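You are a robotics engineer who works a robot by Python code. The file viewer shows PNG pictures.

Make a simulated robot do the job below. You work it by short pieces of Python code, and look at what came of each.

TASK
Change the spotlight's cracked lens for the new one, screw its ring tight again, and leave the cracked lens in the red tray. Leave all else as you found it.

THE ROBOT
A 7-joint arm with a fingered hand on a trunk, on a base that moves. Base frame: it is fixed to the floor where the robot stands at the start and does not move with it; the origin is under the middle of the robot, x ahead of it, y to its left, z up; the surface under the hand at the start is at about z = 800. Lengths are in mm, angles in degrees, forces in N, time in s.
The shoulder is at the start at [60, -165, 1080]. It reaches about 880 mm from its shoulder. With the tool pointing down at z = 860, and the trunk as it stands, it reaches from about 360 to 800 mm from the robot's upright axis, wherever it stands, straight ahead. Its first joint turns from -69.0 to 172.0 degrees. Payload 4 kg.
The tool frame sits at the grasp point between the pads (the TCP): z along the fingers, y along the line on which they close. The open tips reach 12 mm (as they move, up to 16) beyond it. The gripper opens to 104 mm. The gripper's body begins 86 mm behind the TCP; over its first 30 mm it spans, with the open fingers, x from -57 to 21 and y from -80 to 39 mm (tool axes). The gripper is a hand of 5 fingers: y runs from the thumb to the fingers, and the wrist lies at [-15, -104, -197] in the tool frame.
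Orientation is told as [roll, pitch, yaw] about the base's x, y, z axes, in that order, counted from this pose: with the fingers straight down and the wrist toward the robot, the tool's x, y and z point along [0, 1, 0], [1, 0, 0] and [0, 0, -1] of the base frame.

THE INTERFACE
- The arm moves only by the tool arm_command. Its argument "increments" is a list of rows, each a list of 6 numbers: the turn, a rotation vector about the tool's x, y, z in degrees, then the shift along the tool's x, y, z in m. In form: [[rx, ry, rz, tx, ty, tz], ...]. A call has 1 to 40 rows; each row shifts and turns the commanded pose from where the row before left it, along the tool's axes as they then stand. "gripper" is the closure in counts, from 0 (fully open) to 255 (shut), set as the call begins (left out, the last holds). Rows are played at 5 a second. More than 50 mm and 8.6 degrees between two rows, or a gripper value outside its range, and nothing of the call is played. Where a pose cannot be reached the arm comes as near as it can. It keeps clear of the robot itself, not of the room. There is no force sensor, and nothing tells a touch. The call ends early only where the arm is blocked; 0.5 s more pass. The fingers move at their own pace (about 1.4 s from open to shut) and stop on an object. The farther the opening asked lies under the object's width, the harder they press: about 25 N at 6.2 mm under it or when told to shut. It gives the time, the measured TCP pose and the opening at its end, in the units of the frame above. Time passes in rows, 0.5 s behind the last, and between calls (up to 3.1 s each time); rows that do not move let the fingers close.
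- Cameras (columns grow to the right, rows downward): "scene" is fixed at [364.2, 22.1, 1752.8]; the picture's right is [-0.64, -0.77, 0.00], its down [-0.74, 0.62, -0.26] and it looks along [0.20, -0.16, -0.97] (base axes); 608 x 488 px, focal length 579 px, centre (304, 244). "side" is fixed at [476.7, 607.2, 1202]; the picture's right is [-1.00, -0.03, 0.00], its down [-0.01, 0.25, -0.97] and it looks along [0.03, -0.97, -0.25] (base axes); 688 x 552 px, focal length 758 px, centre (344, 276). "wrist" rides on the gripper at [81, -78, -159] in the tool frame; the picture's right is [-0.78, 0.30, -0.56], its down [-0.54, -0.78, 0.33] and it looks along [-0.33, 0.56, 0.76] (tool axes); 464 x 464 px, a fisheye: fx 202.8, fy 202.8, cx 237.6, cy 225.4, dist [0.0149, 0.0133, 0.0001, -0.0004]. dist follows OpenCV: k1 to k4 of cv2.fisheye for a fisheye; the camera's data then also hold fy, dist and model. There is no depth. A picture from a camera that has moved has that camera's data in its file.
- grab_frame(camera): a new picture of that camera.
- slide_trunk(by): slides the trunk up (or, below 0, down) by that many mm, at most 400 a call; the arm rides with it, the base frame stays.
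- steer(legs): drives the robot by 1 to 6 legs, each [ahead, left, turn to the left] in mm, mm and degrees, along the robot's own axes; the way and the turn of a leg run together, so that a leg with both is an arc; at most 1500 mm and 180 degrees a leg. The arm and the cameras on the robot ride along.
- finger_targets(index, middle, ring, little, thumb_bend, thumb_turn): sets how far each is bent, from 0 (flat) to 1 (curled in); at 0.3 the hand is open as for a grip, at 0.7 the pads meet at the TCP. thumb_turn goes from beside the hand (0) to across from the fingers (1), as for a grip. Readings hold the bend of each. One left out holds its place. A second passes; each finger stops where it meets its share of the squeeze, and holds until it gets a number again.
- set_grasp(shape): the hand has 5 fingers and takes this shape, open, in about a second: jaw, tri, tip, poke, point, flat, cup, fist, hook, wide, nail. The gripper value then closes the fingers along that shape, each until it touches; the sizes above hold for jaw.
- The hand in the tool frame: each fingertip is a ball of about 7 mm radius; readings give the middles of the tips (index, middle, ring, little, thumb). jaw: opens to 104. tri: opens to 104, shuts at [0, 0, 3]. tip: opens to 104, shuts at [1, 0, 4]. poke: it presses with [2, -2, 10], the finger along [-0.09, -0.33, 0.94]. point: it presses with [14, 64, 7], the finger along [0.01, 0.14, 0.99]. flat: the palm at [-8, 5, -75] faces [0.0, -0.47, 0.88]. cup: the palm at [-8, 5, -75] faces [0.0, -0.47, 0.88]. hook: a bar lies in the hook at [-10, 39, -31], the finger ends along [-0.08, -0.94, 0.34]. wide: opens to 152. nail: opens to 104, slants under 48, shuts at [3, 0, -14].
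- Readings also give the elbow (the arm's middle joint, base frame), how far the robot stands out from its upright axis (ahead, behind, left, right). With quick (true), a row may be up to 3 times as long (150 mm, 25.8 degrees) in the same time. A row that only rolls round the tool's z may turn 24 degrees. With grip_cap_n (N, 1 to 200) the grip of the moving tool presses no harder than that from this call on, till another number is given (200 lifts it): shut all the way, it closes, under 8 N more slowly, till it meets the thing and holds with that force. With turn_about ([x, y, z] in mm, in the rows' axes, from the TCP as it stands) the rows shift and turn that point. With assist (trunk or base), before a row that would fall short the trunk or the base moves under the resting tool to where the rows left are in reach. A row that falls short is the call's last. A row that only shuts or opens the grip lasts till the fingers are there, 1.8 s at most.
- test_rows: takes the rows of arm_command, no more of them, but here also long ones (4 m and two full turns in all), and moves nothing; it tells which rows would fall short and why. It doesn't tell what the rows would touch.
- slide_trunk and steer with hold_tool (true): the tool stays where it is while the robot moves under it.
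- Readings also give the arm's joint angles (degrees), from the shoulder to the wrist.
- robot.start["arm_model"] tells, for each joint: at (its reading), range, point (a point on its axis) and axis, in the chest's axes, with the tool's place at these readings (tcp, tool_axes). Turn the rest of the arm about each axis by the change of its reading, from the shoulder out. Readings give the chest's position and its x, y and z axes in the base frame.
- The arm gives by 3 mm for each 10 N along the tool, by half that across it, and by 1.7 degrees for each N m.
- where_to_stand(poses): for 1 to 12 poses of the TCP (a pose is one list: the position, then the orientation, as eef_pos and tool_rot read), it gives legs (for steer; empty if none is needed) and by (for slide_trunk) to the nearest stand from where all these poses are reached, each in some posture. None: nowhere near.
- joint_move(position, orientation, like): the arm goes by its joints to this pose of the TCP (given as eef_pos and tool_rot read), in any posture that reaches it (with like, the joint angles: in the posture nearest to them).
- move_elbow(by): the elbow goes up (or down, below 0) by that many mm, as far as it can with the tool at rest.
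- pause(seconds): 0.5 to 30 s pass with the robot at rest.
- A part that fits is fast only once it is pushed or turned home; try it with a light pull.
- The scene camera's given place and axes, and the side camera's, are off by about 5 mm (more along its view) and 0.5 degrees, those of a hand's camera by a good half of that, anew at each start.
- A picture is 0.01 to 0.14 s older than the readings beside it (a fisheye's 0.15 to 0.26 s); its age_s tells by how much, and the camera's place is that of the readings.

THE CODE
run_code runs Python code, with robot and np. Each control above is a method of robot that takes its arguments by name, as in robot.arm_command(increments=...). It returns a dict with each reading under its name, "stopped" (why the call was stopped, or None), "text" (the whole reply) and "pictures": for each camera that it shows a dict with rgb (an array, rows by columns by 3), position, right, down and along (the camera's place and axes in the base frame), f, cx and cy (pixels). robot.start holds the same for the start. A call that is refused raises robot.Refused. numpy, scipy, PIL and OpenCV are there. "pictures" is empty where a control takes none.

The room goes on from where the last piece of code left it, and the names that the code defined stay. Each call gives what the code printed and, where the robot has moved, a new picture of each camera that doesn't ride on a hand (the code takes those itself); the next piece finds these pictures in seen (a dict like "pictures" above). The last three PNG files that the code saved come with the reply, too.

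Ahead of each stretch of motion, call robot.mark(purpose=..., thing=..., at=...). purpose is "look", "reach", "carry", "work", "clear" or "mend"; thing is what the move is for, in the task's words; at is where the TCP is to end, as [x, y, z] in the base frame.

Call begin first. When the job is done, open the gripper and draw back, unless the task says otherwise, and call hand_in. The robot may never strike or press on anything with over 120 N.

Request:
begin()

```text
The code runs in /workdir/runs/start0.
clock: 0.0
eef_pos: [448.3, -251.0, 1154.7]
tool_rot: [0.0, 0.2, 0.0]
finger_gap: 103.9
shape: jaw
bend: [0.3, 0.3, 0.3, 0.3, 0.3, 0.97]
fingertips: [[5.6, 57.8, 3.2], [-10.8, 59.4, 4.5], [-28.6, 58.6, 0.5], [-43.4, 56.7, -19.6], [-0.1, -59.4, 1.6]]
joint angles: [95.2, 58.8, -40.5, 111.8, -97.9, 115.5, -135.9]
elbow: [245.5, -449.0, 1110.3]
trunk travel left (down, up): [-575.0, 335.0]
robot x, y, heading: [-1.2, 2.1, 0.0]
stands out: [524.0, 240.0, 240.0, 533.0]
chest position: [1.9, -3.9, 1080.7]
chest axes: [[1.0, 0.0, -0.002], [0.0, 1.0, 0.0033], [0.002, -0.0033, 1.0]]
at 0 s; pictures: scene, side
```

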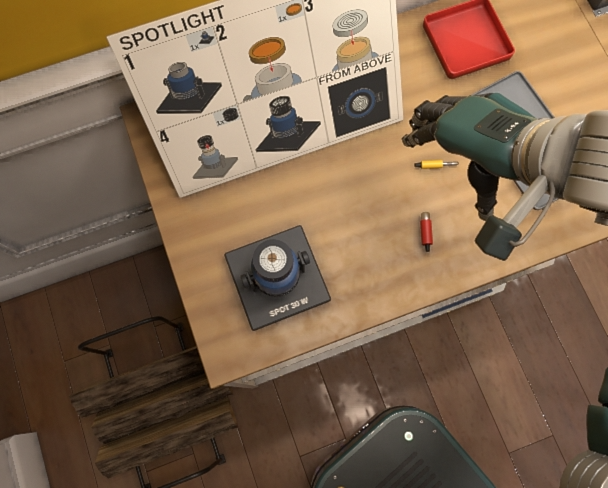

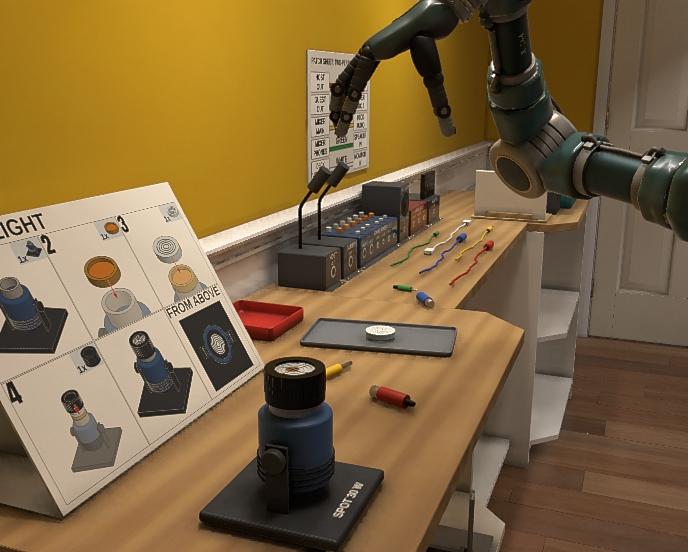

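```python
from PIL import Image
import cv2, json
S=robot.start
print(S.keys())
for k,v in S.items():
    if k not in('pictures','text'): print(k,v)
for c,p in S['pictures'].items():
    print(c,{k:v for k,v in p.items() if k!='rgb'})
def crop(p,box,s,name):
    im=Image.fromarray(p['rgb'] if isinstance(p,dict) else p).crop(box)
    im=im.resize((int(im.width*s),int(im.height*s)),Image.LANCZOS); im.save(name)
sc=S['pictures']['scene']; sd=S['pictures']['side']
crop(sc,(110,0,420,210),4,'a.png')
crop(sd,(0,170,280,530),3,'b.png')
w=robot.grab_frame(camera='wrist')
print(w.keys())
wp=w['pictures']['wrist']
print({k:v for k,v in wp.items() if k!='rgb'})
crop(wp,(0,0,464,464),2,'c.png')
```

```text
dict_keys(['stopped', 'text', 'clock', 'eef_pos', 'tool_rot', 'finger_gap', 'shape', 'bend', 'fingertips', 'joint angles', 'elbow', 'trunk travel left (down, up)', 'robot x, y, heading', 'stands out', 'chest position', 'chest axes', 'pictures', 'arm_model'])
stopped None
clock 0.0
eef_pos [448.3, -251.0, 1154.7]
tool_rot [0.0, 0.2, 0.0]
finger_gap 103.9
shape jaw
bend [0.3, 0.3, 0.3, 0.3, 0.3, 0.97]
fingertips [[5.6, 57.8, 3.2], [-10.8, 59.4, 4.5], [-28.6, 58.6, 0.5], [-43.4, 56.7, -19.6], [-0.1, -59.4, 1.6]]
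joint angles [95.2, 58.8, -40.5, 111.8, -97.9, 115.5, -135.9]
elbow [245.5, -449.0, 1110.3]
trunk travel left (down, up) [-575.0, 335.0]
robot x, y, heading [-1.2, 2.1, 0.0]
stands out [524.0, 240.0, 240.0, 533.0]
chest position [1.9, -3.9, 1080.7]
chest axes [[1.0, 0.0, -0.002], [0.0, 1.0, 0.0033], [0.002, -0.0033, 1.0]]
arm_model {'at': [95.25, 58.85, -40.53, 111.76, -97.87, 115.46, -135.94], 'range': [[-66.0, 170.0], [-23.0, 147.0], [-147.0, 147.0], [2.0, 144.0], [-164.0, 164.0], [-115.0, 115.0], [-172.0, 172.0]], 'point': [[57.8, -91.5, 0.3], [57.8, -161.5, 0.6], [110.4, -248.8, 5.8], [242.6, -445.6, 34.1], [282.1, -394.3, 115.9], [338.1, -256.8, 275.0], [371.3, -257.1, 231.2]], 'axis': [[0.0, -1.0, 0.0033], [0.0935, -0.0032, -0.9956], [0.515, -0.8557, 0.0511], [-0.7084, -0.3913, 0.5875], [0.2573, 0.6319, 0.7311], [-0.554, 0.7164, -0.4241], [0.6042, -0.0044, -0.7968]], 'slides': [False, False, False, False, False, False, False], 'tcp': [443.1, -242.9, 78.0], 'tool_axes': [[0.0001, 1.0, -0.0055], [1.0, 0.0, 0.003], [0.003, -0.0055, -1.0]]}
scene {'position': array([ 364.2,   22.1, 1752.8]), 'right': array([-0.6434, -0.7655,  0.    ]), 'down': array([-0.74  ,  0.622 , -0.2559]), 'along': array([ 0.1959, -0.1647, -0.9667]), 'f': 579.0, 'cx': 304.0, 'cy': 244.0, 'age_s': 0.122}
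wrist {'position': array([ 368.8, -169.3, 1314.3]), 'right': array([ 0.2962, -0.7764,  0.5564]), 'down': array([-0.7769, -0.5347, -0.3325]), 'along': array([ 0.5556, -0.3339, -0.7614]), 'f': 202.8, 'cx': 237.6, 'cy': 225.4, 'fy': 202.8, 'dist': array([ 0.0149,  0.0133,  0.0001, -0.0004]), 'model': 'fisheye', 'age_s': 0.21}
side {'position': array([ 476.7,  607.2, 1202. ]), 'right': array([-0.9994, -0.0338,  0.    ]), 'down': array([-0.0086,  0.2534, -0.9673]), 'along': array([ 0.0327, -0.9668, -0.2536]), 'f': 758.3, 'cx': 344.0, 'cy': 276.0, 'age_s': 0.108}
dict_keys(['stopped', 'text', 'taken', 'pictures'])
{'position': array([ 368.8, -169.3, 1314.3]), 'right': array([ 0.2962, -0.7764,  0.5564]), 'down': array([-0.7769, -0.5347, -0.3325]), 'along': array([ 0.5556, -0.3339, -0.7614]), 'f': 202.8, 'cx': 237.6, 'cy': 225.4, 'fy': 202.8, 'dist': array([ 0.0149,  0.0133,  0.0001, -0.0004]), 'model': 'fisheye', 'age_s': 0.21}
at 0 s; pictures: a.png, b.png, c.png
```

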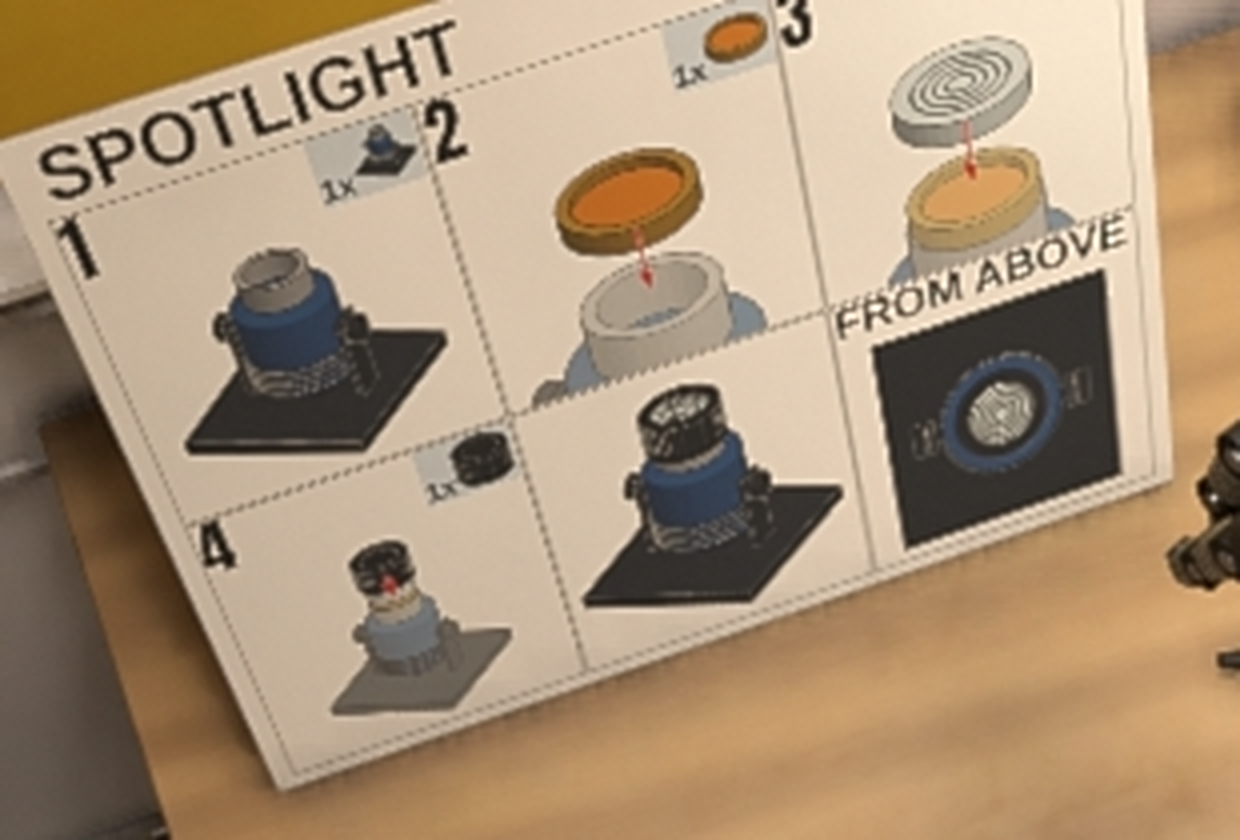

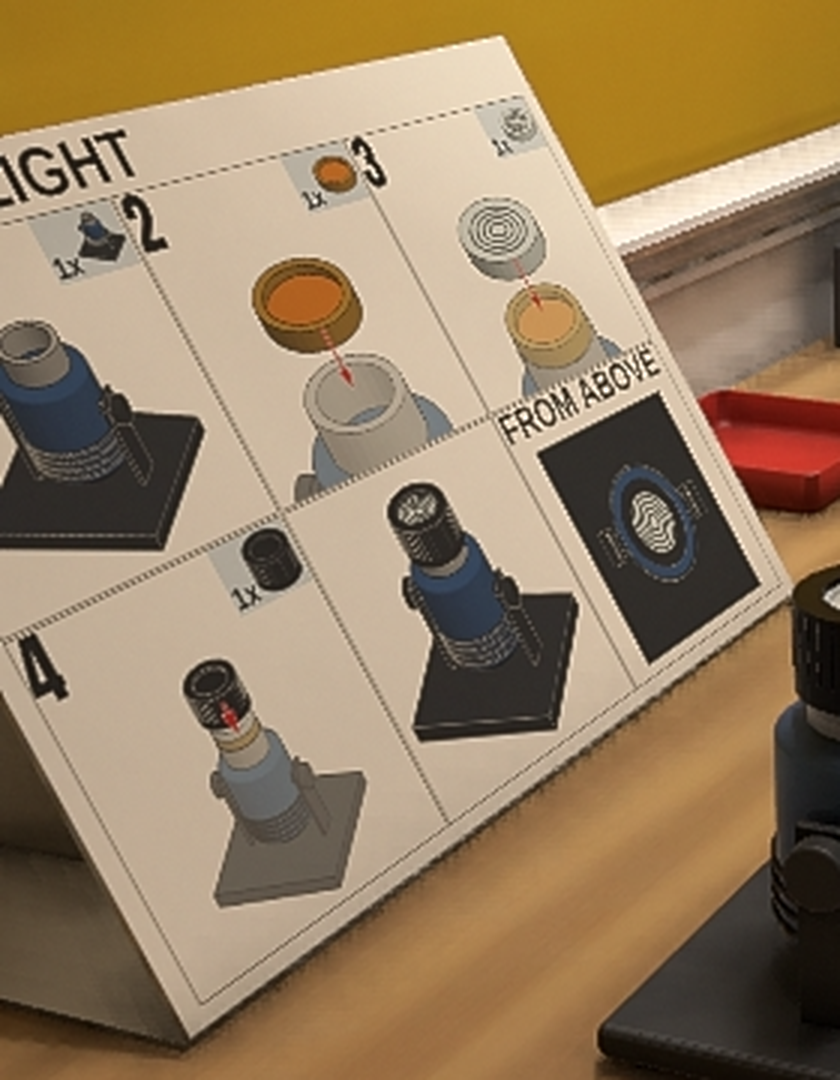

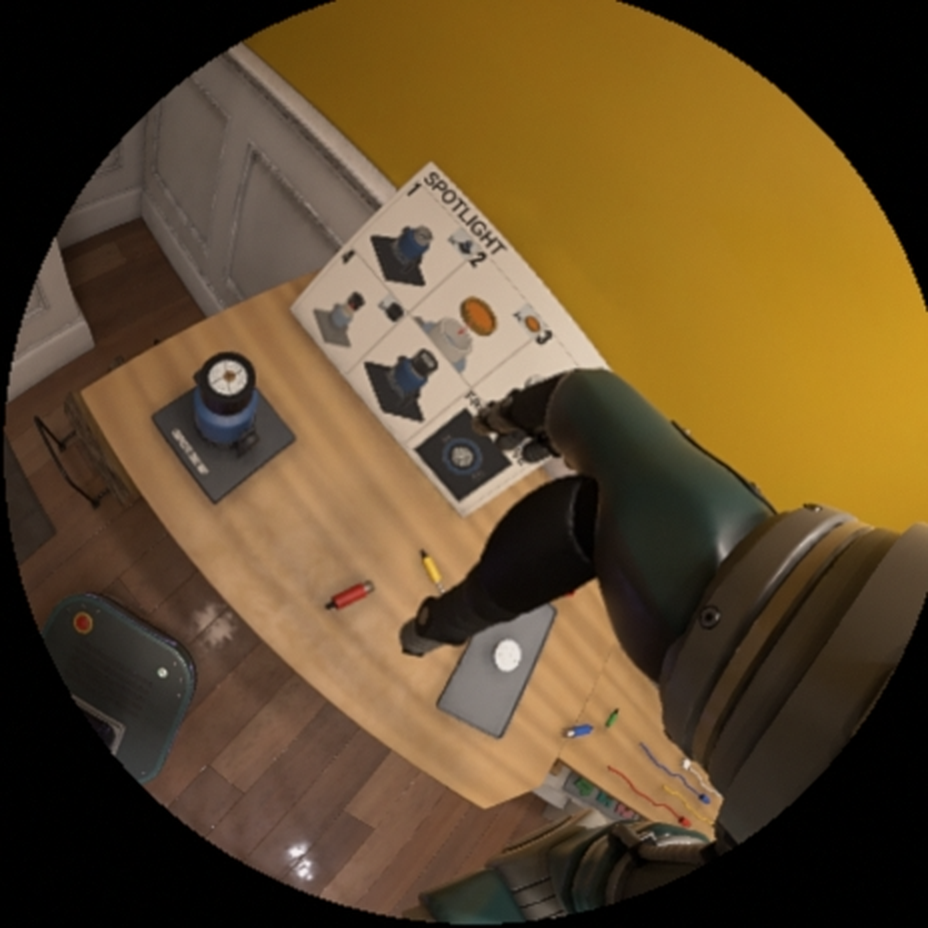

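```python
def grab(c,n=1):
    ims=[]
    for i in range(n):
        p=robot.grab_frame(camera=c)['pictures'][c]; ims.append(p['rgb'].astype(float))
    p=dict(p); p['rgb']=np.clip(np.mean(ims,0)+.5,0,255).astype(np.uint8); return p
sc=grab('scene',6); sd=grab('side',6); wp=grab('wrist',6)
sc0,sd0,wp0=sc,sd,wp
def cropg(p,box,s,name,step=10,gamma=1.0):
    from PIL import ImageDraw
    a=p['rgb'] if isinstance(p,dict) else p
    a=(255*(a/255.)**gamma).astype(np.uint8)
    im=Image.fromarray(a).crop(box)
    im=im.resize((int(im.width*s),int(im.height*s)),Image.BICUBIC)
    d=ImageDraw.Draw(im)
    for x in range((box[0]//step+1)*step,box[2],step):
        X=(x-box[0]+.5)*s; d.line([X,0,X,8],fill=(0,255,255)); d.text((X+2,8),str(x),fill=(0,255,255))
    for y in range((box[1]//step+1)*step,box[3],step):
        Y=(y-box[1]+.5)*s; d.line([0,Y,8,Y],fill=(0,255,255)); d.text((10,Y-4),str(y),fill=(0,255,255))
    if name: im.save(name)
    return im
cropg(sc,(215,215,340,340),8,'a.png',gamma=.7)
cropg(sd,(190,340,400,552),5,'b.png',gamma=.6)
cropg(sd,(220,280,480,420),4.5,'c.png')
print(robot.grab_frame(camera='side')['text'])
```

```text
taken
at 0 s; pictures: a.png, b.png, c.png
```

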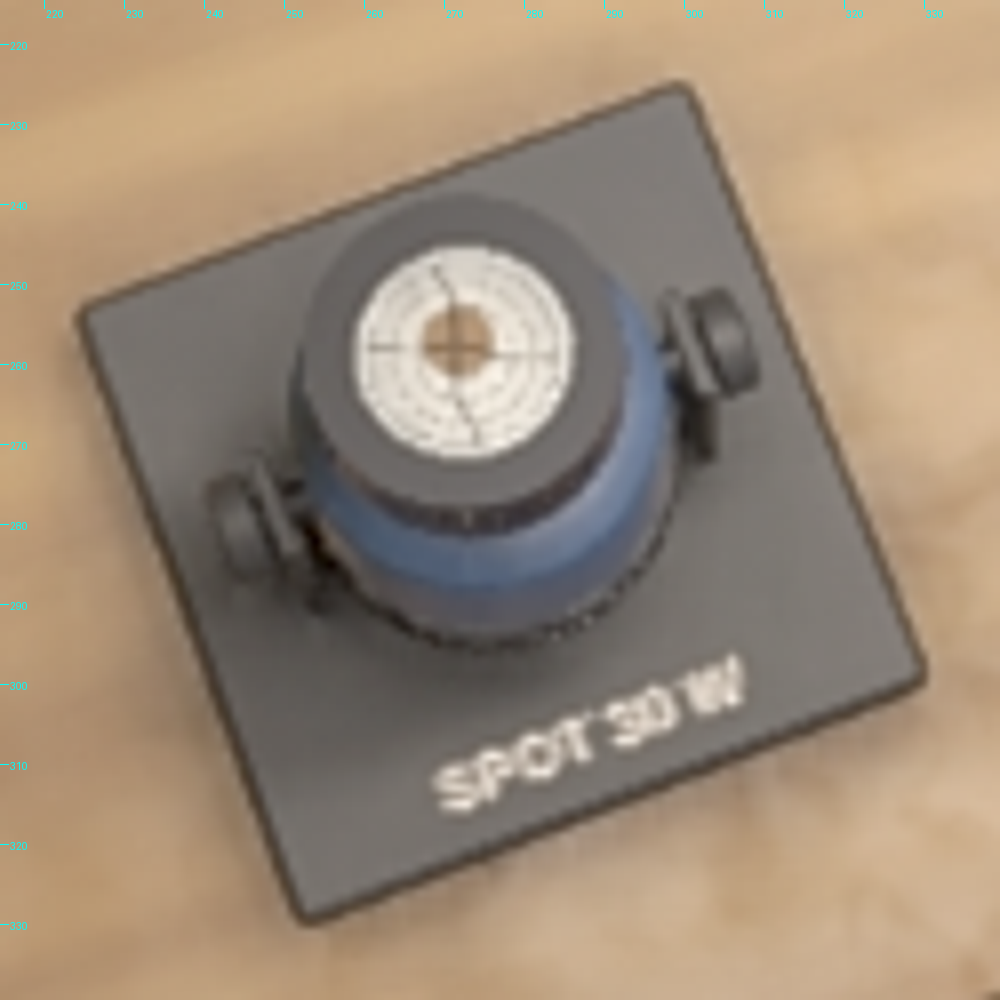

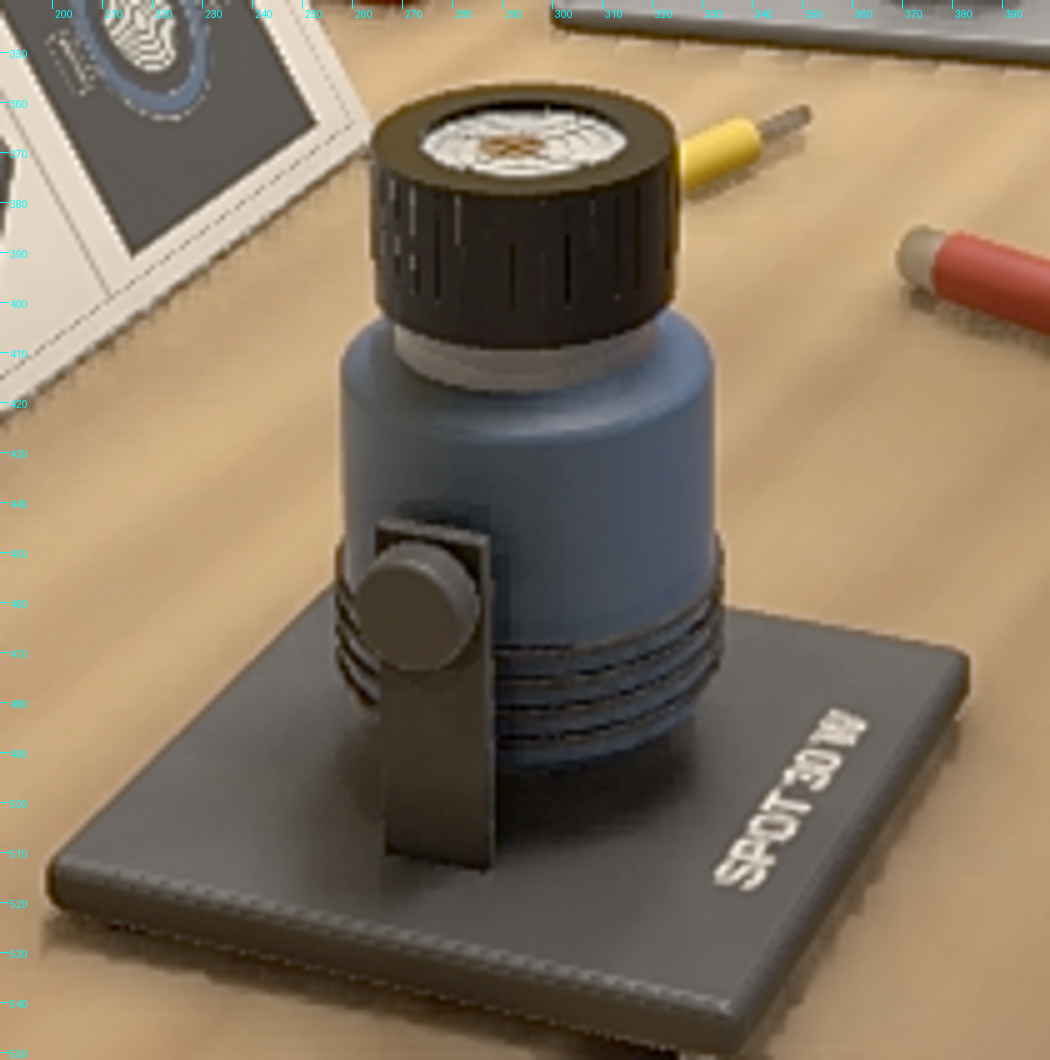

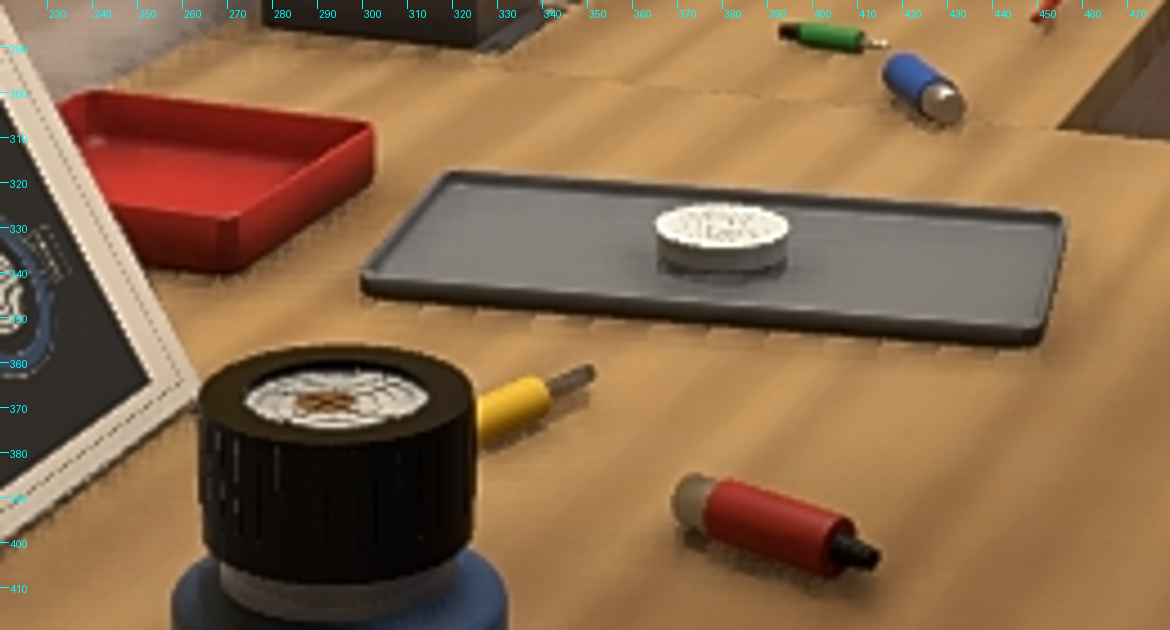

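```python
from scipy.spatial.transform import Rotation as Rot
from scipy.optimize import least_squares
np.set_printoptions(precision=2,suppress=True,linewidth=160)
def camR(p): return np.array([p['right'],p['down'],p['along']],float)
def ray(p,u,v):
    x=(u-p['cx'])/p['f']; y=(v-p['cy'])/p.get('fy',p['f'])
    if p.get('model')=='fisheye':
        rd=np.hypot(x,y); k=p['dist']; th=rd
        for i in range(20):
            th=rd/(1+k[0]*th**2+k[1]*th**4+k[2]*th**6+k[3]*th**8)
        d=np.array([x/rd*np.sin(th),y/rd*np.sin(th),np.cos(th)])
    else: d=np.array([x,y,1.])
    d=camR(p).T@d
    return d/np.linalg.norm(d)
def proj(p,P):
    P=np.atleast_2d(P); q=(P-p['position'])@camR(p).T
    if p.get('model')=='fisheye':
        r=np.hypot(q[:,0],q[:,1]); th=np.arctan2(r,q[:,2]); k=p['dist']
        rd=th*(1+k[0]*th**2+k[1]*th**4+k[2]*th**6+k[3]*th**8)
        xy=q[:,:2]*(rd/r)[:,None]
    else: xy=q[:,:2]/q[:,2:]
    return np.squeeze(xy*p['f']+[p['cx'],p['cy']])
def onz(p,u,v,z):
    d=ray(p,u,v); return p['position']+d*(z-p['position'][2])/d[2]
def tri(*obs):
    A=np.zeros((3,3));b=np.zeros(3)
    for p,u,v in obs:
        d=ray(p,u,v); M=np.eye(3)-np.outer(d,d); A+=M; b+=M@p['position']
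    P=np.linalg.solve(A,b)
    return P,[np.round(proj(p,P)-[u,v],1) for p,u,v in obs]
print('ringtop',tri((sc,272.6,258.2),(sd,294.3,367.0),(wp,113.5,187)))
print('ringtop',tri((sc,272.6,258.2),(sd,294.3,367.0)))
print('plate',tri((sc,223.8,254),(sd,198.5,513)))
print('plate',tri((sc,252.2,330),(sd,337,542)))
print('plate',tri((sc,330.5,299),(sd,383.5,470.5)))
print('newlens',tri((sd,379.7,329.7),(wp,253.5,327.5)))
print('red plug',tri((sc,426,231),(sd,391,397),(wp,175,297.5)))
cropg(wp,(60,160,160,260),9,'a.png',gamma=.7)
cropg(wp,(200,280,300,380),9,'b.png',gamma=.7)
cropg(sc,(400,0,608,270),4,'c.png',gamma=.8)
```

```text
ringtop (array([544.72, -61.45, 940.33]), [array([-4.8,  1.3]), array([ 1.6, -2.9]), array([1.6, 2.6])])
ringtop (array([545.11, -68.73, 934.12]), [array([-0.8, -1. ]), array([2. , 0.4])])
plate (array([633.2 , -24.62, 802.8 ]), [array([-1. , -1.1]), array([2.7, 0.6])])
plate (array([501.3 ,  18.41, 803.94]), [array([-0.5, -0.8]), array([1.7, 0.3])])
plate (array([ 458.  , -113.01,  801.86]), [array([-0.5, -0.8]), array([1.4, 0.2])])
newlens (array([ 457.43, -563.83,  804.91]), [array([0.5, 0.2]), array([ 0.2, -0.2])])
red plug (array([ 444.17, -309.22,  799.82]), [array([-3.9,  0.5]), array([ 1.8, -0.3]), array([1.7, 1.4])])
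at 0 s; pictures: a.png, b.png, c.png
```

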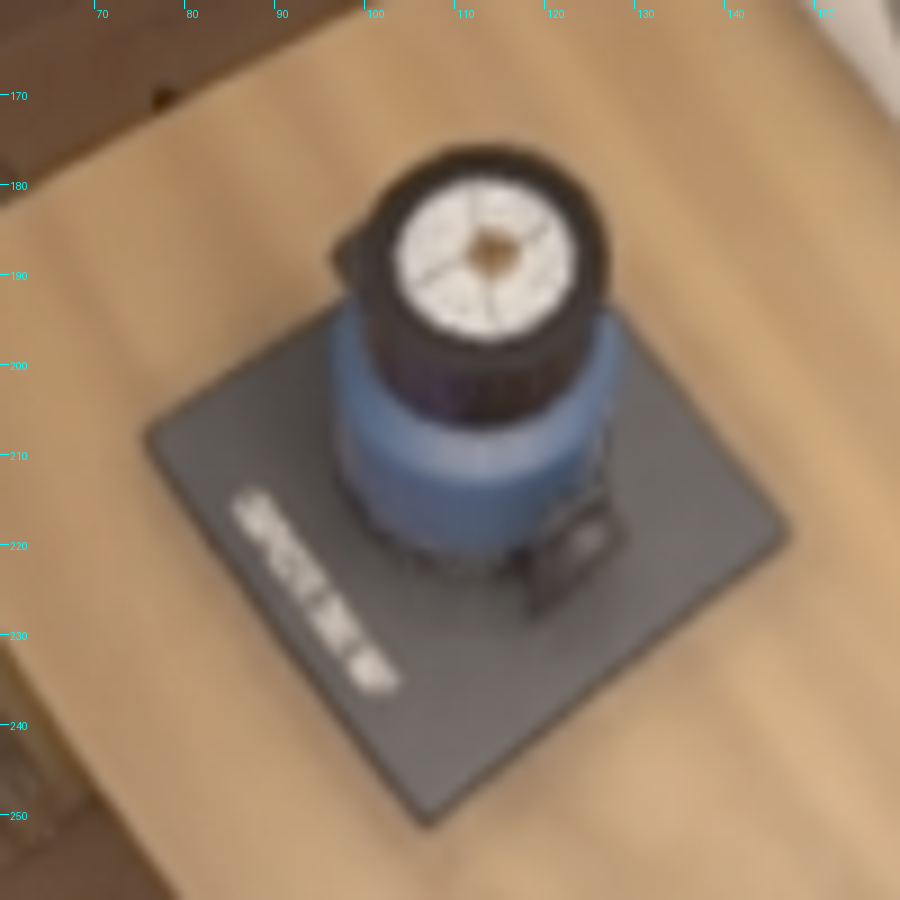

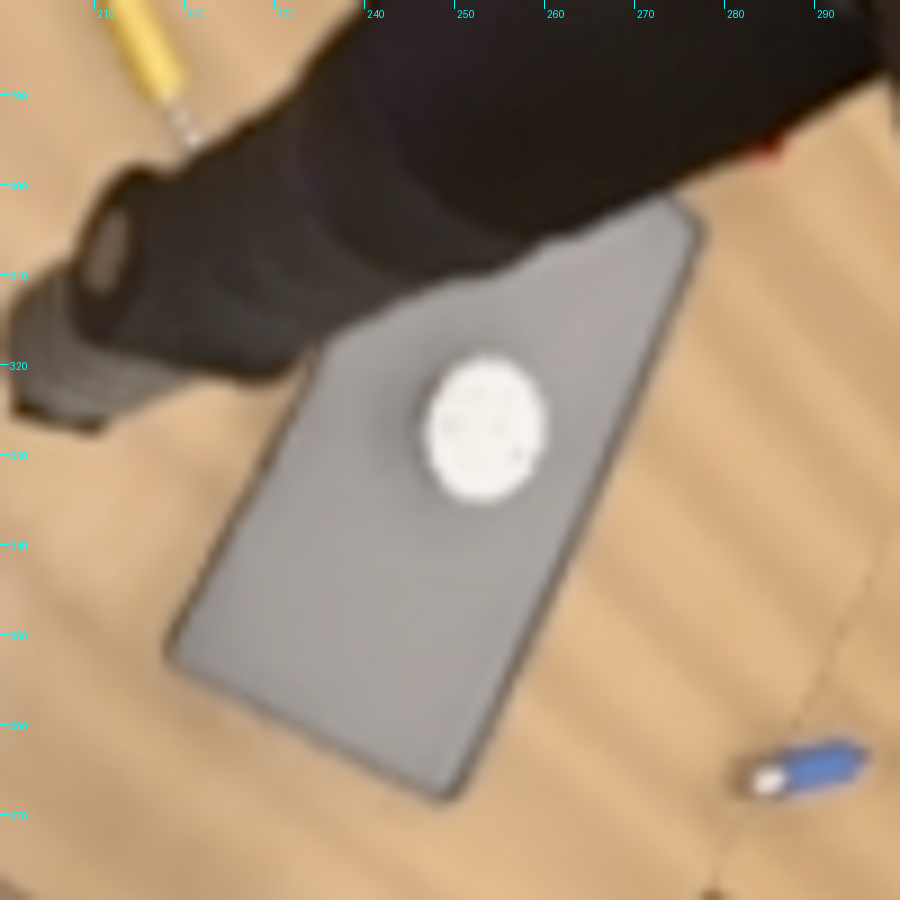

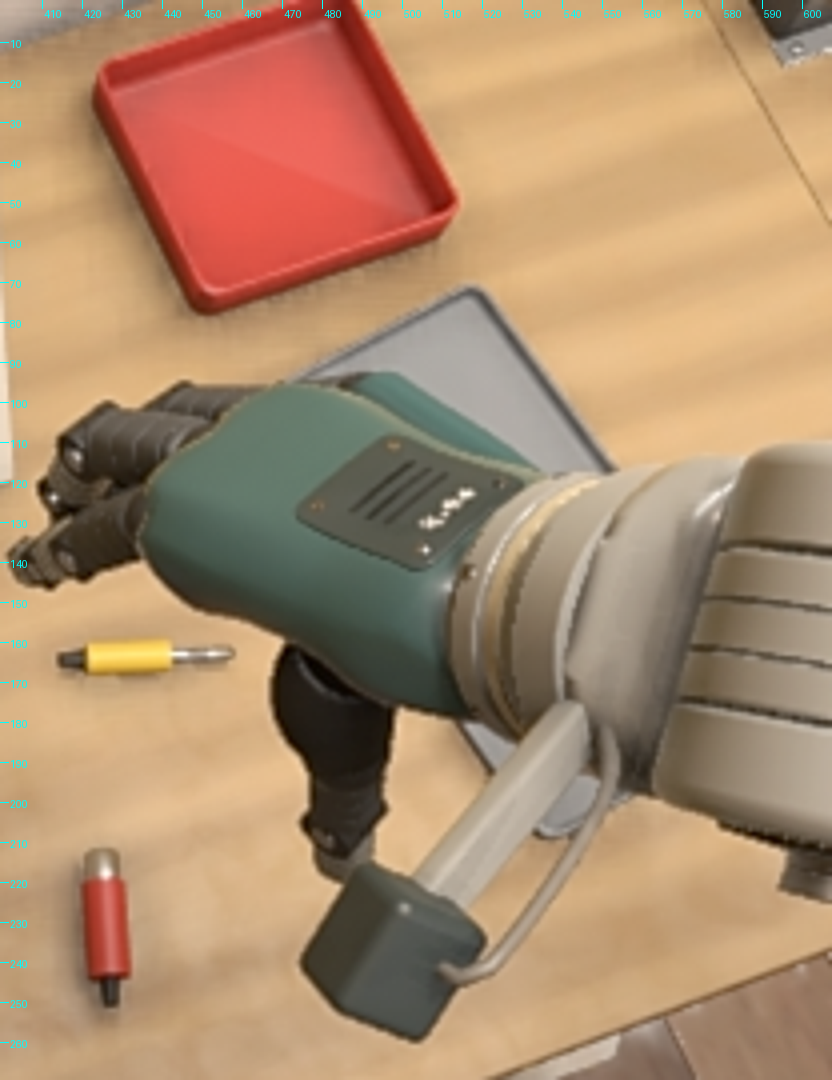

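```python
R0=np.array([[0,1,0],[1,0,0],[0,0,-1.]]).T
def Rof(rpy): return Rot.from_euler('xyz',rpy,degrees=True).as_matrix()@R0
def Ryaw(y): return Rof([0,0,y])
last=dict(S)
def pose(r=None):
    r=r or last; return np.array(r['eef_pos'],float),Rof(r['tool_rot'])
P,R=pose()
print((wp['position']-P)@R, camR(wp)@R)
def rows_between(P0,R0_,P1,R1,n):
    rv=Rot.from_matrix(R0_.T@R1).as_rotvec(); out=[]; Rc=R0_.copy()
    for i in range(n):
        out.append(list(np.degrees(rv/n))+list(Rc.T@(P1-P0)/n/1000)); Rc=Rc@Rot.from_rotvec(rv/n).as_matrix()
    return out
for y0 in (-30,-60,-90,-120):
    rows=rows_between(P,R,np.array([545,-66,922.]),Ryaw(y0),10)+[[0,0,-15,0,0,0]]*22
    t=robot.test_rows(increments=rows); print(y0,t['text'])
print(t.keys())
```

```text
[  81.7   -80.06 -159.32] [[-0.78  0.29 -0.56]
 [-0.53 -0.78  0.34]
 [-0.33  0.56  0.76]]
-30 would fall short: row 16, 17, 18, 19, 20, 21, 22, 23, 24, 25, 26, 27 (row 16: joint 7 at its end (1 is at the shoulder); short by 0.0 mm and 10.0 degrees; another posture of the arm reaches the last pose; with assist the robot looks for a place from which the rows are in reach)
fingertips at the last pose, as now bent (base frame): [[578.0, -111.0, 920.0], [564.0, -121.0, 919.0], [549.0, -129.0, 923.0], [535.0, -135.0, 942.0], [515.0, -13.0, 921.0]]
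-60 would fall short: row 18, 19, 20, 21, 22, 23, 24, 25, 26, 27, 28, 29 (row 18: joint 7 at its end (1 is at the shoulder); short by 0.0 mm and 10.0 degrees; another posture of the arm reaches the last pose; with assist the robot looks for a place from which the rows are in reach)
fingertips at the last pose, as now bent (base frame): [[550.0, -122.0, 920.0], [533.0, -123.0, 919.0], [516.0, -123.0, 923.0], [501.0, -121.0, 942.0], [544.0, -5.0, 921.0]]
-90 would fall short: row 20, 21, 22, 23, 24, 25, 26, 27, 28, 29, 30, 31 (row 20: joint 7 at its end (1 is at the shoulder); short by 1.0 mm and 10.0 degrees; another posture of the arm reaches the last pose; with assist the robot looks for a place from which the rows are in reach)
fingertips at the last pose, as now bent (base frame): [[520.0, -117.0, 920.0], [505.0, -110.0, 919.0], [490.0, -101.0, 923.0], [478.0, -92.0, 942.0], [574.0, -13.0, 921.0]]
-120 would fall short: row 22, 23, 24, 25, 26, 27, 28, 29, 30, 31, 32 (row 22: joint 7 at its end (1 is at the shoulder); short by 0.0 mm and 10.0 degrees; another posture of the arm reaches the last pose; with assist the robot looks for a place from which the rows are in reach)
fingertips at the last pose, as now bent (base frame): [[497.0, -98.0, 920.0], [488.0, -84.0, 919.0], [479.0, -69.0, 923.0], [473.0, -55.0, 942.0], [595.0, -35.0, 921.0]]
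dict_keys(['stopped', 'text', 'would fall short', 'fingertips at the last pose, as now bent (base frame)', 'pictures'])
at 0 s; pictures: scene, side
```

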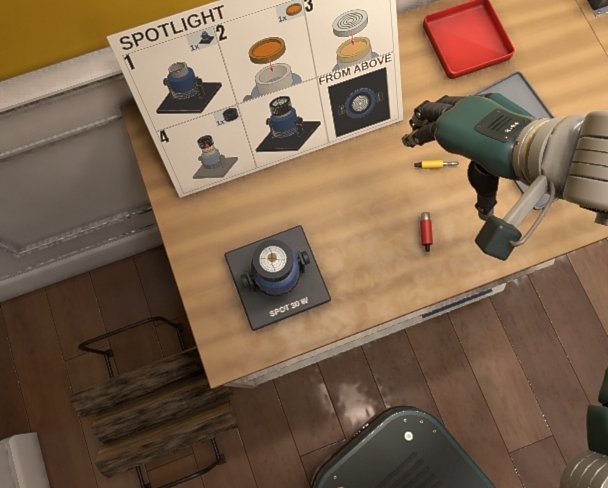

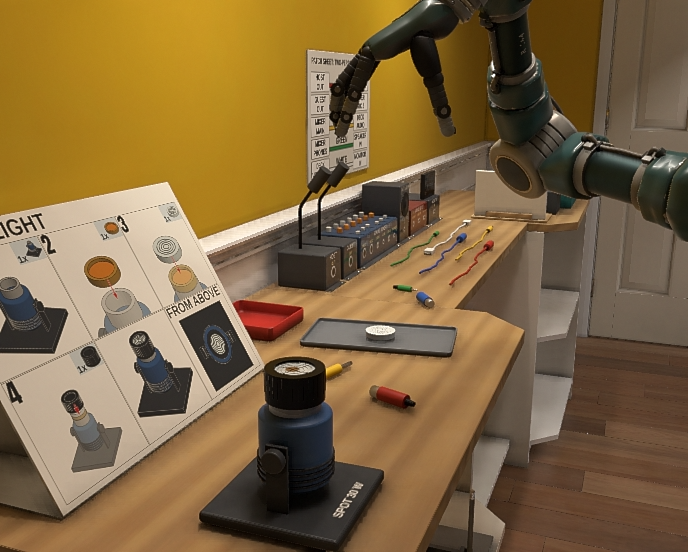

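```python
AM=S['arm_model']; q0=np.array(AM['at']); RG=np.array(AM['range']); PT=np.array(AM['point']); AX=np.array(AM['axis']); AX/=np.linalg.norm(AX,axis=1)[:,None]
def fk(q,chest=None):
    Rm=np.eye(3); t=np.zeros(3); pts=[]
    for i in range(7):
        pts.append(Rm@PT[i]+t)
        Ri=Rot.from_rotvec(AX[i]*np.radians(q[i]-q0[i])).as_matrix()
        t=t+Rm@(PT[i]-Ri@PT[i]); Rm=Rm@Ri
    C=np.array(S['chest axes']).T; c=np.array(S['chest position']) if chest is None else chest
    return C@(Rm@AM['tcp']+t)+c, C@Rm@np.array(AM['tool_axes']).T, np.array(pts)@C.T+c
print(fk(q0))
def ik(P,R,qi,chest=None,w=0.02):
    def f(q):
        p,r,_=fk(q,chest)
        return np.r_[p-P,5*np.degrees(Rot.from_matrix(R.T@r).as_rotvec()),w*(q-qi)]
    s=least_squares(f,np.clip(qi,RG[:,0]+.1,RG[:,1]-.1),bounds=(RG[:,0],RG[:,1]))
    return s.x,np.linalg.norm(s.fun[:6])
for dz in (0,100,200):
    ch=np.array(S['chest position'])+[0,0,dz]
    for seq in (range(0,-181,-30),range(0,121,30)):
        q=q0.copy()
        for y in seq:
            q,e=ik(np.array([545,-66,922.]),Ryaw(y),q,ch); pts=fk(q,ch)[2]
            print(dz,y,q.round(),round(e,1),pts[3].round(),pts[5].round())
for y0 in (-150,-180):
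    rows=rows_between(P,R,np.array([545,-66,922.]),Ryaw(-30),10)+[[0,0,15,0,0,0]]*int((-30-y0)/15)
    t=robot.test_rows(increments=rows); print(y0,t['text'])
for tgt in ([457,-564,805],[650,-570,815]):
  for y in (-90,-60,-30,0,30):
    t=robot.test_rows(increments=rows_between(P,R,np.array(tgt,float),Ryaw(y),10)); print(tgt,y,t['would fall short'])
print(onz(sc,468,35,800),onz(sc,423,20,822),onz(sc,450,75,822),onz(sc,513,49,822))
print(tri((sc,450,75),(sd,270,327)),tri((sc,513,49),(sd,302,306.5)))
print('tray',tri((sc,517,70.5),(sd,318,317.5)),onz(sd,299.5,340,800),onz(sd,450,352,800),onz(sd,456,327,800))
print('sheet',tri((sc,181,197),(sd,63,517)),tri((sc,402,120),(sd,264,366)), 'topleft',onz(sc,109,35,1020))
```

```text
(array([ 445.16, -247.06, 1157.01]), array([[ 0.,  1.,  0.],
       [ 1., -0., -0.],
       [-0.,  0., -1.]]), array([[  59.7 ,  -95.4 , 1080.58],
       [  59.7 , -165.4 , 1080.65],
       [ 112.31, -252.72, 1085.46],
       [ 244.57, -449.61, 1112.84],
       [ 284.23, -398.58, 1194.73],
       [ 340.55, -261.61, 1354.18],
       [ 373.66, -261.76, 1310.31]]))
0 0 [  73.   38.  -62.  114. -131.   97. -117.] 0.0 [ 329. -360. 1006.] [ 441.  -81. 1119.]
0 -30 [  77.   30.  -67.  110. -135.  115.  -89.] 0.0 [ 358. -317. 1017.] [ 447.  -27. 1119.]
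0 -60 [  97.   24.  -92.   99. -112.  115.  -52.] 0.0 [ 376. -286. 1117.] [ 480.   17. 1119.]
0 -90 [ 105.   16. -105.   85.  -90.  115.  -27.] 0.0 [ 381. -242. 1162.] [ 530.   38. 1119.]
0 -120 [ 108.   11. -113.   71.  -71.  115.   -7.] 0.0 [ 383. -211. 1177.] [ 584.   32. 1119.]
0 -150 [ 107.   10. -117.   60.  -54.  115.   14.] 0.0 [ 386. -204. 1171.] [ 628.   -1. 1119.]
0 -180 [ 106.   13. -117.   56.  -41.  110.   39.] 0.0 [ 384. -226. 1163.] [ 649.  -51. 1119.]
0 0 [  73.   38.  -62.  114. -131.   97. -117.] 0.0 [ 329. -360. 1006.] [ 441.  -81. 1119.]
0 30 [  70.   43.  -57.  111. -117.   80. -150.] 0.0 [ 307. -386. 1001.] [ 462. -131. 1119.]
0 60 [ 102.   48.  -99.  109.  -90.   51. -172.] 39.5 [ 296. -406. 1129.] [ 473. -139. 1116.]
0 90 [ 133.   31. -147.  119.  -98.    8. -172.] 136.9 [ 288. -332. 1271.] [ 427. -126. 1069.]
0 120 [ 129.   27. -147.  120. -122.    0. -172.] 210.2 [ 308. -310. 1263.] [ 417. -106. 1041.]
100 0 [  62.   39.  -67.  114. -142.   87. -115.] 0.0 [ 306. -365. 1056.] [ 441.  -81. 1119.]
100 -30 [  61.   29.  -66.  109. -150.  109.  -90.] 0.0 [ 332. -315. 1041.] [ 447.  -27. 1119.]
100 -60 [  79.   24.  -87.   98. -129.  115.  -52.] 0.0 [ 373. -285. 1121.] [ 480.   17. 1119.]
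100 -90 [  89.   17.  -99.   84. -105.  115.  -25.] 0.0 [ 390. -246. 1170.] [ 530.   38. 1119.]
100 -120 [  91.   12. -103.   70.  -86.  115.   -3.] 0.0 [ 396. -219. 1183.] [ 584.   32. 1119.]
100 -150 [  90.   12. -102.   59.  -73.  115.   18.] 0.0 [ 397. -215. 1175.] [ 628.   -1. 1119.]
100 -180 [ 88.  15. -98.  55. -63. 110.  42.] 0.0 [ 392. -237. 1165.] [ 649.  -51. 1119.]
100 0 [  62.   39.  -67.  114. -142.   87. -115.] 0.0 [ 306. -365. 1056.] [ 441.  -81. 1119.]
100 30 [  61.   45.  -65.  111. -126.   68. -149.] 0.0 [ 286. -394. 1067.] [ 462. -131. 1119.]
100 60 [ 112.   41. -130.  107.  -90.   24. -172.] 28.9 [ 313. -376. 1267.] [ 478. -147. 1115.]
100 90 [ 120.   31. -147.  113. -106.    5. -172.] 111.0 [ 327. -329. 1313.] [ 447. -134. 1089.]
100 120 [ 105.   19. -147.   65. -164.  -67. -126.] 113.8 [ 377. -267. 1251.] [ 627. -171. 1074.]
200 0 [  52.   38.  -71.  108. -153.   77. -113.] 0.0 [ 283. -360. 1113.] [ 441.  -81. 1119.]
200 -30 [  50.   28.  -68.  103. -161.   99.  -90.] 0.0 [ 301. -310. 1089.] [ 447.  -27. 1119.]
200 -60 [  55.   20.  -71.   92. -156.  115.  -64.] 0.0 [ 329. -265. 1098.] [ 480.   17. 1119.]
200 -90 [  71.   15.  -89.   78. -124.  115.  -29.] 0.0 [ 374. -237. 1170.] [ 530.   38. 1119.]
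200 -120 [  74.   11.  -93.   63. -105.  115.   -6.] 0.0 [ 385. -209. 1188.] [ 584.   32. 1119.]
200 -150 [ 73.   9. -88.  51. -94. 115.  14.] 0.0 [ 385. -199. 1185.] [ 628.   -1. 1119.]
200 -180 [ 71.  12. -81.  47. -85. 111.  37.] 0.0 [ 380. -215. 1175.] [ 649.  -51. 1119.]
200 0 [  52.   38.  -71.  108. -153.   77. -113.] 0.0 [ 283. -360. 1113.] [ 441.  -81. 1119.]
200 30 [  55.   44.  -73.  105. -135.   56. -147.] 0.0 [ 273. -389. 1138.] [ 462. -131. 1119.]
200 60 [ 106.   31. -145.   99.  -90.    6. -172.] 17.3 [ 350. -330. 1348.] [ 488. -156. 1117.]
200 90 [ 106.   29. -147.  103. -114.    0. -172.] 91.8 [ 356. -320. 1347.] [ 463. -144. 1102.]
200 120 [  94.   20. -147.   64. -164.  -57. -136.] 106.2 [ 384. -271. 1289.] [ 601. -181. 1071.]
-150 every row is in reach
fingertips at the last pose, as now bent (base frame): [[497.0, -98.0, 920.0], [488.0, -84.0, 919.0], [479.0, -69.0, 923.0], [473.0, -55.0, 942.0], [595.0, -35.0, 921.0]]
-180 every row is in reach
fingertips at the last pose, as now bent (base frame): [[486.0, -70.0, 920.0], [485.0, -53.0, 919.0], [485.0, -36.0, 923.0], [487.0, -21.0, 942.0], [603.0, -64.0, 921.0]]
Traceback (most recent call last):
  File "code5", line 30, in <module>
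    t=robot.test_rows(increments=rows_between(P,R,np.array(tgt,float),Ryaw(y),10)); print(tgt,y,t['would fall short'])
                                                                                                ~^^^^^^^^^^^^^^^^^^^^
KeyError: 'would fall short'
at 0 s; pictures: scene, side
```

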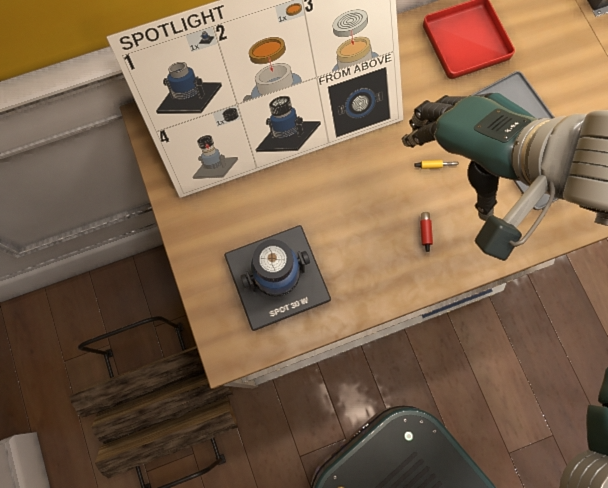

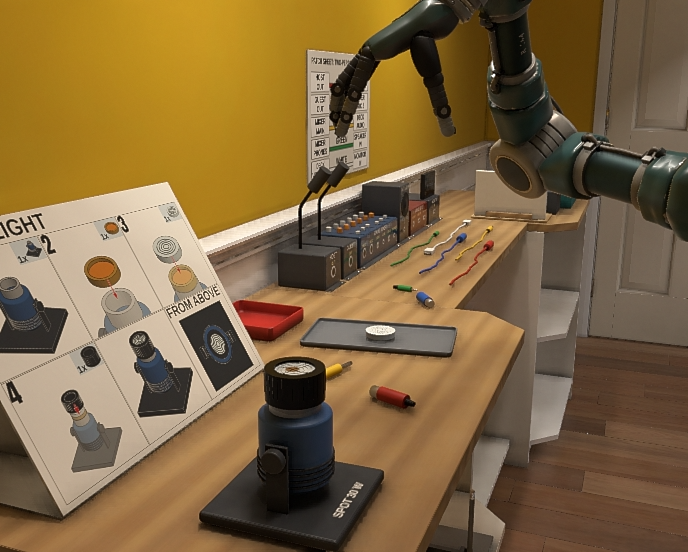

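```python
for tgt in ([457,-564,805],[650,-570,815]):
  for y in (-120,-90,-60,-30,0,30):
    t=robot.test_rows(increments=rows_between(P,R,np.array(tgt,float),Ryaw(y),10)); print(tgt,y,t['text'].split('\n')[0])
print(onz(sc,468,35,800),onz(sc,423,20,822),onz(sc,450,75,822),onz(sc,513,49,822))
print(tri((sc,450,75),(sd,270,327)),tri((sc,513,49),(sd,302,306.5)))
print('tray',tri((sc,517,70.5),(sd,318,317.5)),onz(sd,299.5,340,800),onz(sd,450,352,800),onz(sd,456,327,800))
print('sheet',tri((sc,181,197),(sd,63,517)),tri((sc,402,120),(sd,264,366)), tri((sc,109,35),(wp,215,81)), tri((sd,168,183),(wp,304,184)))
print('yellow',onz(sc,414,164,798),onz(sc,458,163,798),'red',onz(sc,425,212,800),onz(sc,427,251,800))
print('desk',onz(sc,210,387,792),onz(sc,555,258,792))
```

```text
[457, -564, 805] -120 every row is in reach
[457, -564, 805] -90 every row is in reach
[457, -564, 805] -60 every row is in reach
[457, -564, 805] -30 every row is in reach
[457, -564, 805] 0 would fall short: row 8, 9, 10 (row 8: joint 7 at its end (1 is at the shoulder); short by 25.0 mm and 1.0 degrees; another posture of the arm reaches the last pose; with assist the robot looks for a place from which the rows are in reach)
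[457, -564, 805] 30 would fall short: row 5, 6, 7, 8, 9, 10 (row 5: joint 7 at its end (1 is at the shoulder); short by 36.0 mm and 2.0 degrees; another posture of the arm reaches the last pose; with assist the robot looks for a place from which the rows are in reach)
[650, -570, 815] -120 would fall short: row 10 (row 10: joint 4 at its end (1 is at the shoulder); short by 35.0 mm and 8.0 degrees; no clear posture reaches the last pose from here; it does with the base 100.0 mm ahead and 0.0 to the left; it does with the tool turned by [-15.0, -26.0, 0.0] degrees about the base axes; with assist the robot looks for a place from which the rows are in reach)
[650, -570, 815] -90 every row is in reach
[650, -570, 815] -60 every row is in reach
[650, -570, 815] -30 every row is in reach
[650, -570, 815] 0 would fall short: row 7, 8, 9, 10 (row 7: joint 7 at its end (1 is at the shoulder); short by 9.0 mm and 1.0 degrees; another posture of the arm reaches the last pose; with assist the robot looks for a place from which the rows are in reach)
[650, -570, 815] 30 would fall short: row 5, 6, 7, 8, 9, 10 (row 5: joint 7 at its end (1 is at the shoulder); short by 51.0 mm and 4.0 degrees; no clear posture reaches the last pose from here; it does with the base 71.0 mm ahead and -71.0 to the left; it does with the tool turned by [-26.0, -15.0, 0.0] degrees about the base axes; with assist the robot looks for a place from which the rows are in reach)
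[ 670.17 -638.34  800.  ] [ 739.6  -581.48  822.  ] [ 624.71 -540.63  822.  ] [ 589.23 -665.55  822.  ]
(array([ 631.14, -546.59,  812.72]), [array([-1.3, -1.6]), array([2.3, 0.5])]) (array([ 593.5 , -675.44,  808.81]), [array([-0.4, -0.4]), array([0.6, 0.2])])
tray (array([ 562.35, -660.5 ,  793.13]), [array([-1. , -1.2]), array([1.7, 0.4])]) [ 585.37 -524.11  800.  ] [ 353.  -477.8  800. ] [ 331.01 -597.26  800.  ]
sheet (array([766.21, -30.87, 791.59]), [array([-1.2, -1.1]), array([3. , 0.7])]) (array([ 625.86, -428.24,  792.54]), [array([-1.1, -1.3]), array([2.1, 0.5])]) (array([ 887.64,  -74.74, 1074.74]), [array([-1.5,  4. ]), array([2.2, 0.2])]) (array([ 751.21, -397.94, 1072.43]), [array([-3.8, -5.6]), array([-2.3,  2.7])])
yellow [ 544.54 -383.95  798.  ] [ 495.79 -444.91  798.  ] red [ 466.57 -337.04  800.  ] [ 413.59 -292.1   800.  ]
desk [473.9 127.7 792. ] [ 264.54 -453.43  792.  ]
at 0 s; pictures: scene, side
```

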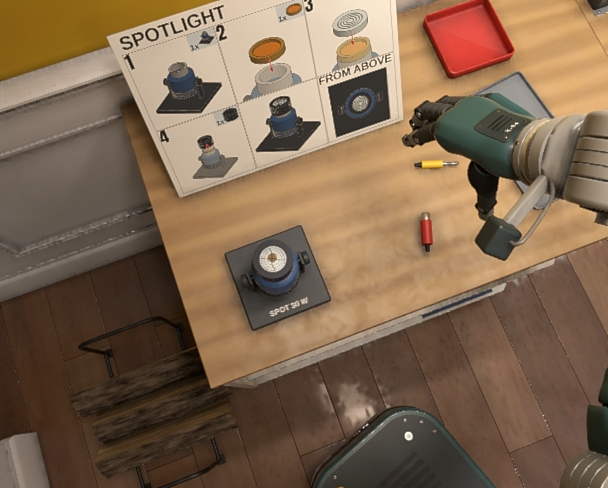

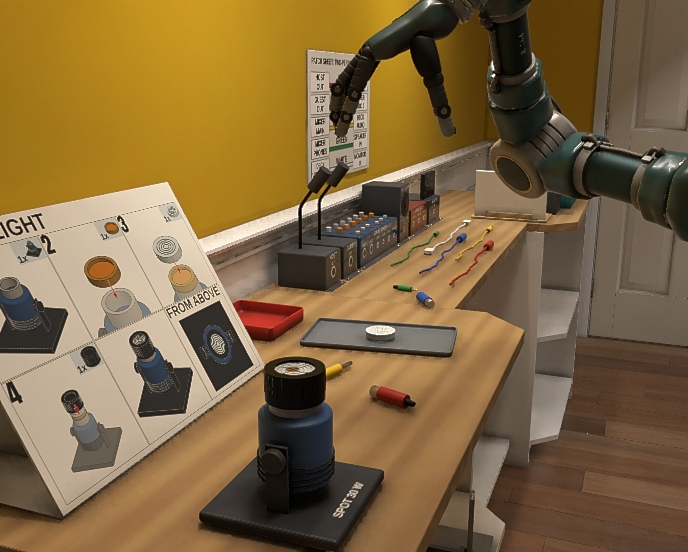

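```python
Pc=np.array([448.0,-250.5,1155.0]); Rc=Ryaw(0); yawc=0.
LOG=[]
def show(r):
    print('t',r['clock'],'stopped',r['stopped'],'pos',r['eef_pos'],'rot',r['tool_rot'],'gap',r['finger_gap'],'cmd',Pc.round(1),round(yawc,1))
    print('  tips',r['fingertips'],'bend',r['bend']); print('  q',r['joint angles'],'chest',r['chest position'],'base',r['robot x, y, heading'])
    if r['stopped'] or 'short' in r['text']: print(r['text'])
def mkrows(path):
    rows=[];P_,R_=Pc.copy(),Rc.copy()
    for p,r in path:
        rv=np.degrees(Rot.from_matrix(R_.T@r).as_rotvec()); t=R_.T@(p-P_)/1000
        rv[np.abs(rv)<1e-7]=0; t[np.abs(t)<1e-10]=0
        rows.append([float(a) for a in np.r_[rv,t]]); P_,R_=p,r
    return rows
def spline(wps,v=38.,w=7.5,acc=3,vend=None):
    """wps: [x,y,z,yaw] after the present pose; corners rounded; returns list of 4-vectors per row"""
    W=np.array([np.r_[Pc,yawc]]+[np.array(a,float) for a in wps])
    seg=np.maximum(np.linalg.norm(np.diff(W[:,:3],axis=0),axis=1)/v,np.abs(np.diff(W[:,3]))/w)
    T=np.r_[0,np.cumsum(seg)]; n=max(1,int(np.ceil(T[-1])))
    ts=np.linspace(0,T[-1],n+1)
    pts=np.array([np.interp(ts,T,W[:,k]) for k in range(4)]).T
    d=np.diff(pts,axis=0)
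    d=np.array([np.convolve(d[:,k],np.ones(acc)/acc) for k in range(4)]).T
    return W[0]+np.cumsum(d,axis=0)
def play(pts,test=False,**kw):
    global Pc,Rc,yawc,last
    path=[(np.array(a[:3],float),Ryaw(a[3])) for a in pts]
    rows=mkrows(path)
    if test: print(len(rows),robot.test_rows(increments=rows)['text'].split('\n')[0]); return
    r=robot.arm_command(increments=rows,**kw)
    Pc,Rc=path[-1]; yawc=float(pts[-1][3]); last=r; show(r); return r
def snap(name,n=4,cams=('wrist','scene','side')):
    d={c:grab(c,n) for c in cams}; d['r']=last; d['cmd']=(Pc.copy(),yawc); SN[name]=d; return d
SN={'start':dict(wrist=wp0,scene=sc0,side=sd0,r=dict(S),cmd=(Pc.copy(),0.))}
robot.mark(purpose='reach',thing="the spotlight's ring",at=[545,-66,922])
last=robot.set_grasp(shape='tri'); show(last)
pts=spline([[545,-66,1010,-125],[545,-66,972,-135]])
play(pts,test=True)
r=play(pts)
d=snap('hover1')
cropg(d['wrist'],(0,0,464,464),2,'a.png',step=50)
```

```text
t 0.9 stopped None pos [447.9, -251.0, 1155.1] rot [0.0, 0.2, 0.0] gap 102.0 cmd [ 448.  -250.5 1155. ] 0.0
  tips [[8.0, 58.0, 2.1], [-9.4, 59.2, 4.3], [-24.9, -8.3, -50.2], [-36.0, -9.1, -55.2], [-0.1, -59.4, 1.6]] bend [0.31, 0.3, 0.92, 0.92, 0.3, 0.97]
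  q [95.3, 58.8, -40.5, 111.7, -97.8, 115.5, -135.9] chest [1.8, -3.9, 1080.7] base [-1.2, 2.1, 0.0]
20 every row is in reach
t 6.0 stopped None pos [543.0, -64.1, 972.7] rot [-0.1, -0.3, -135.0] gap 102.0 cmd [545. -66. 972.] -135.0
  tips [[8.0, 58.0, 2.1], [-9.4, 59.2, 4.3], [-24.8, -7.6, -54.5], [-35.9, -7.8, -61.6], [-0.6, -60.1, 1.9]] bend [0.31, 0.3, 0.95, 0.96, 0.3, 0.97]
  q [117.9, 6.1, -125.9, 63.8, -50.8, 114.2, -1.3] chest [3.9, -1.2, 1080.3] base [-1.2, 2.1, 0.0]
at 6 s; pictures: scene, side, a.png
```

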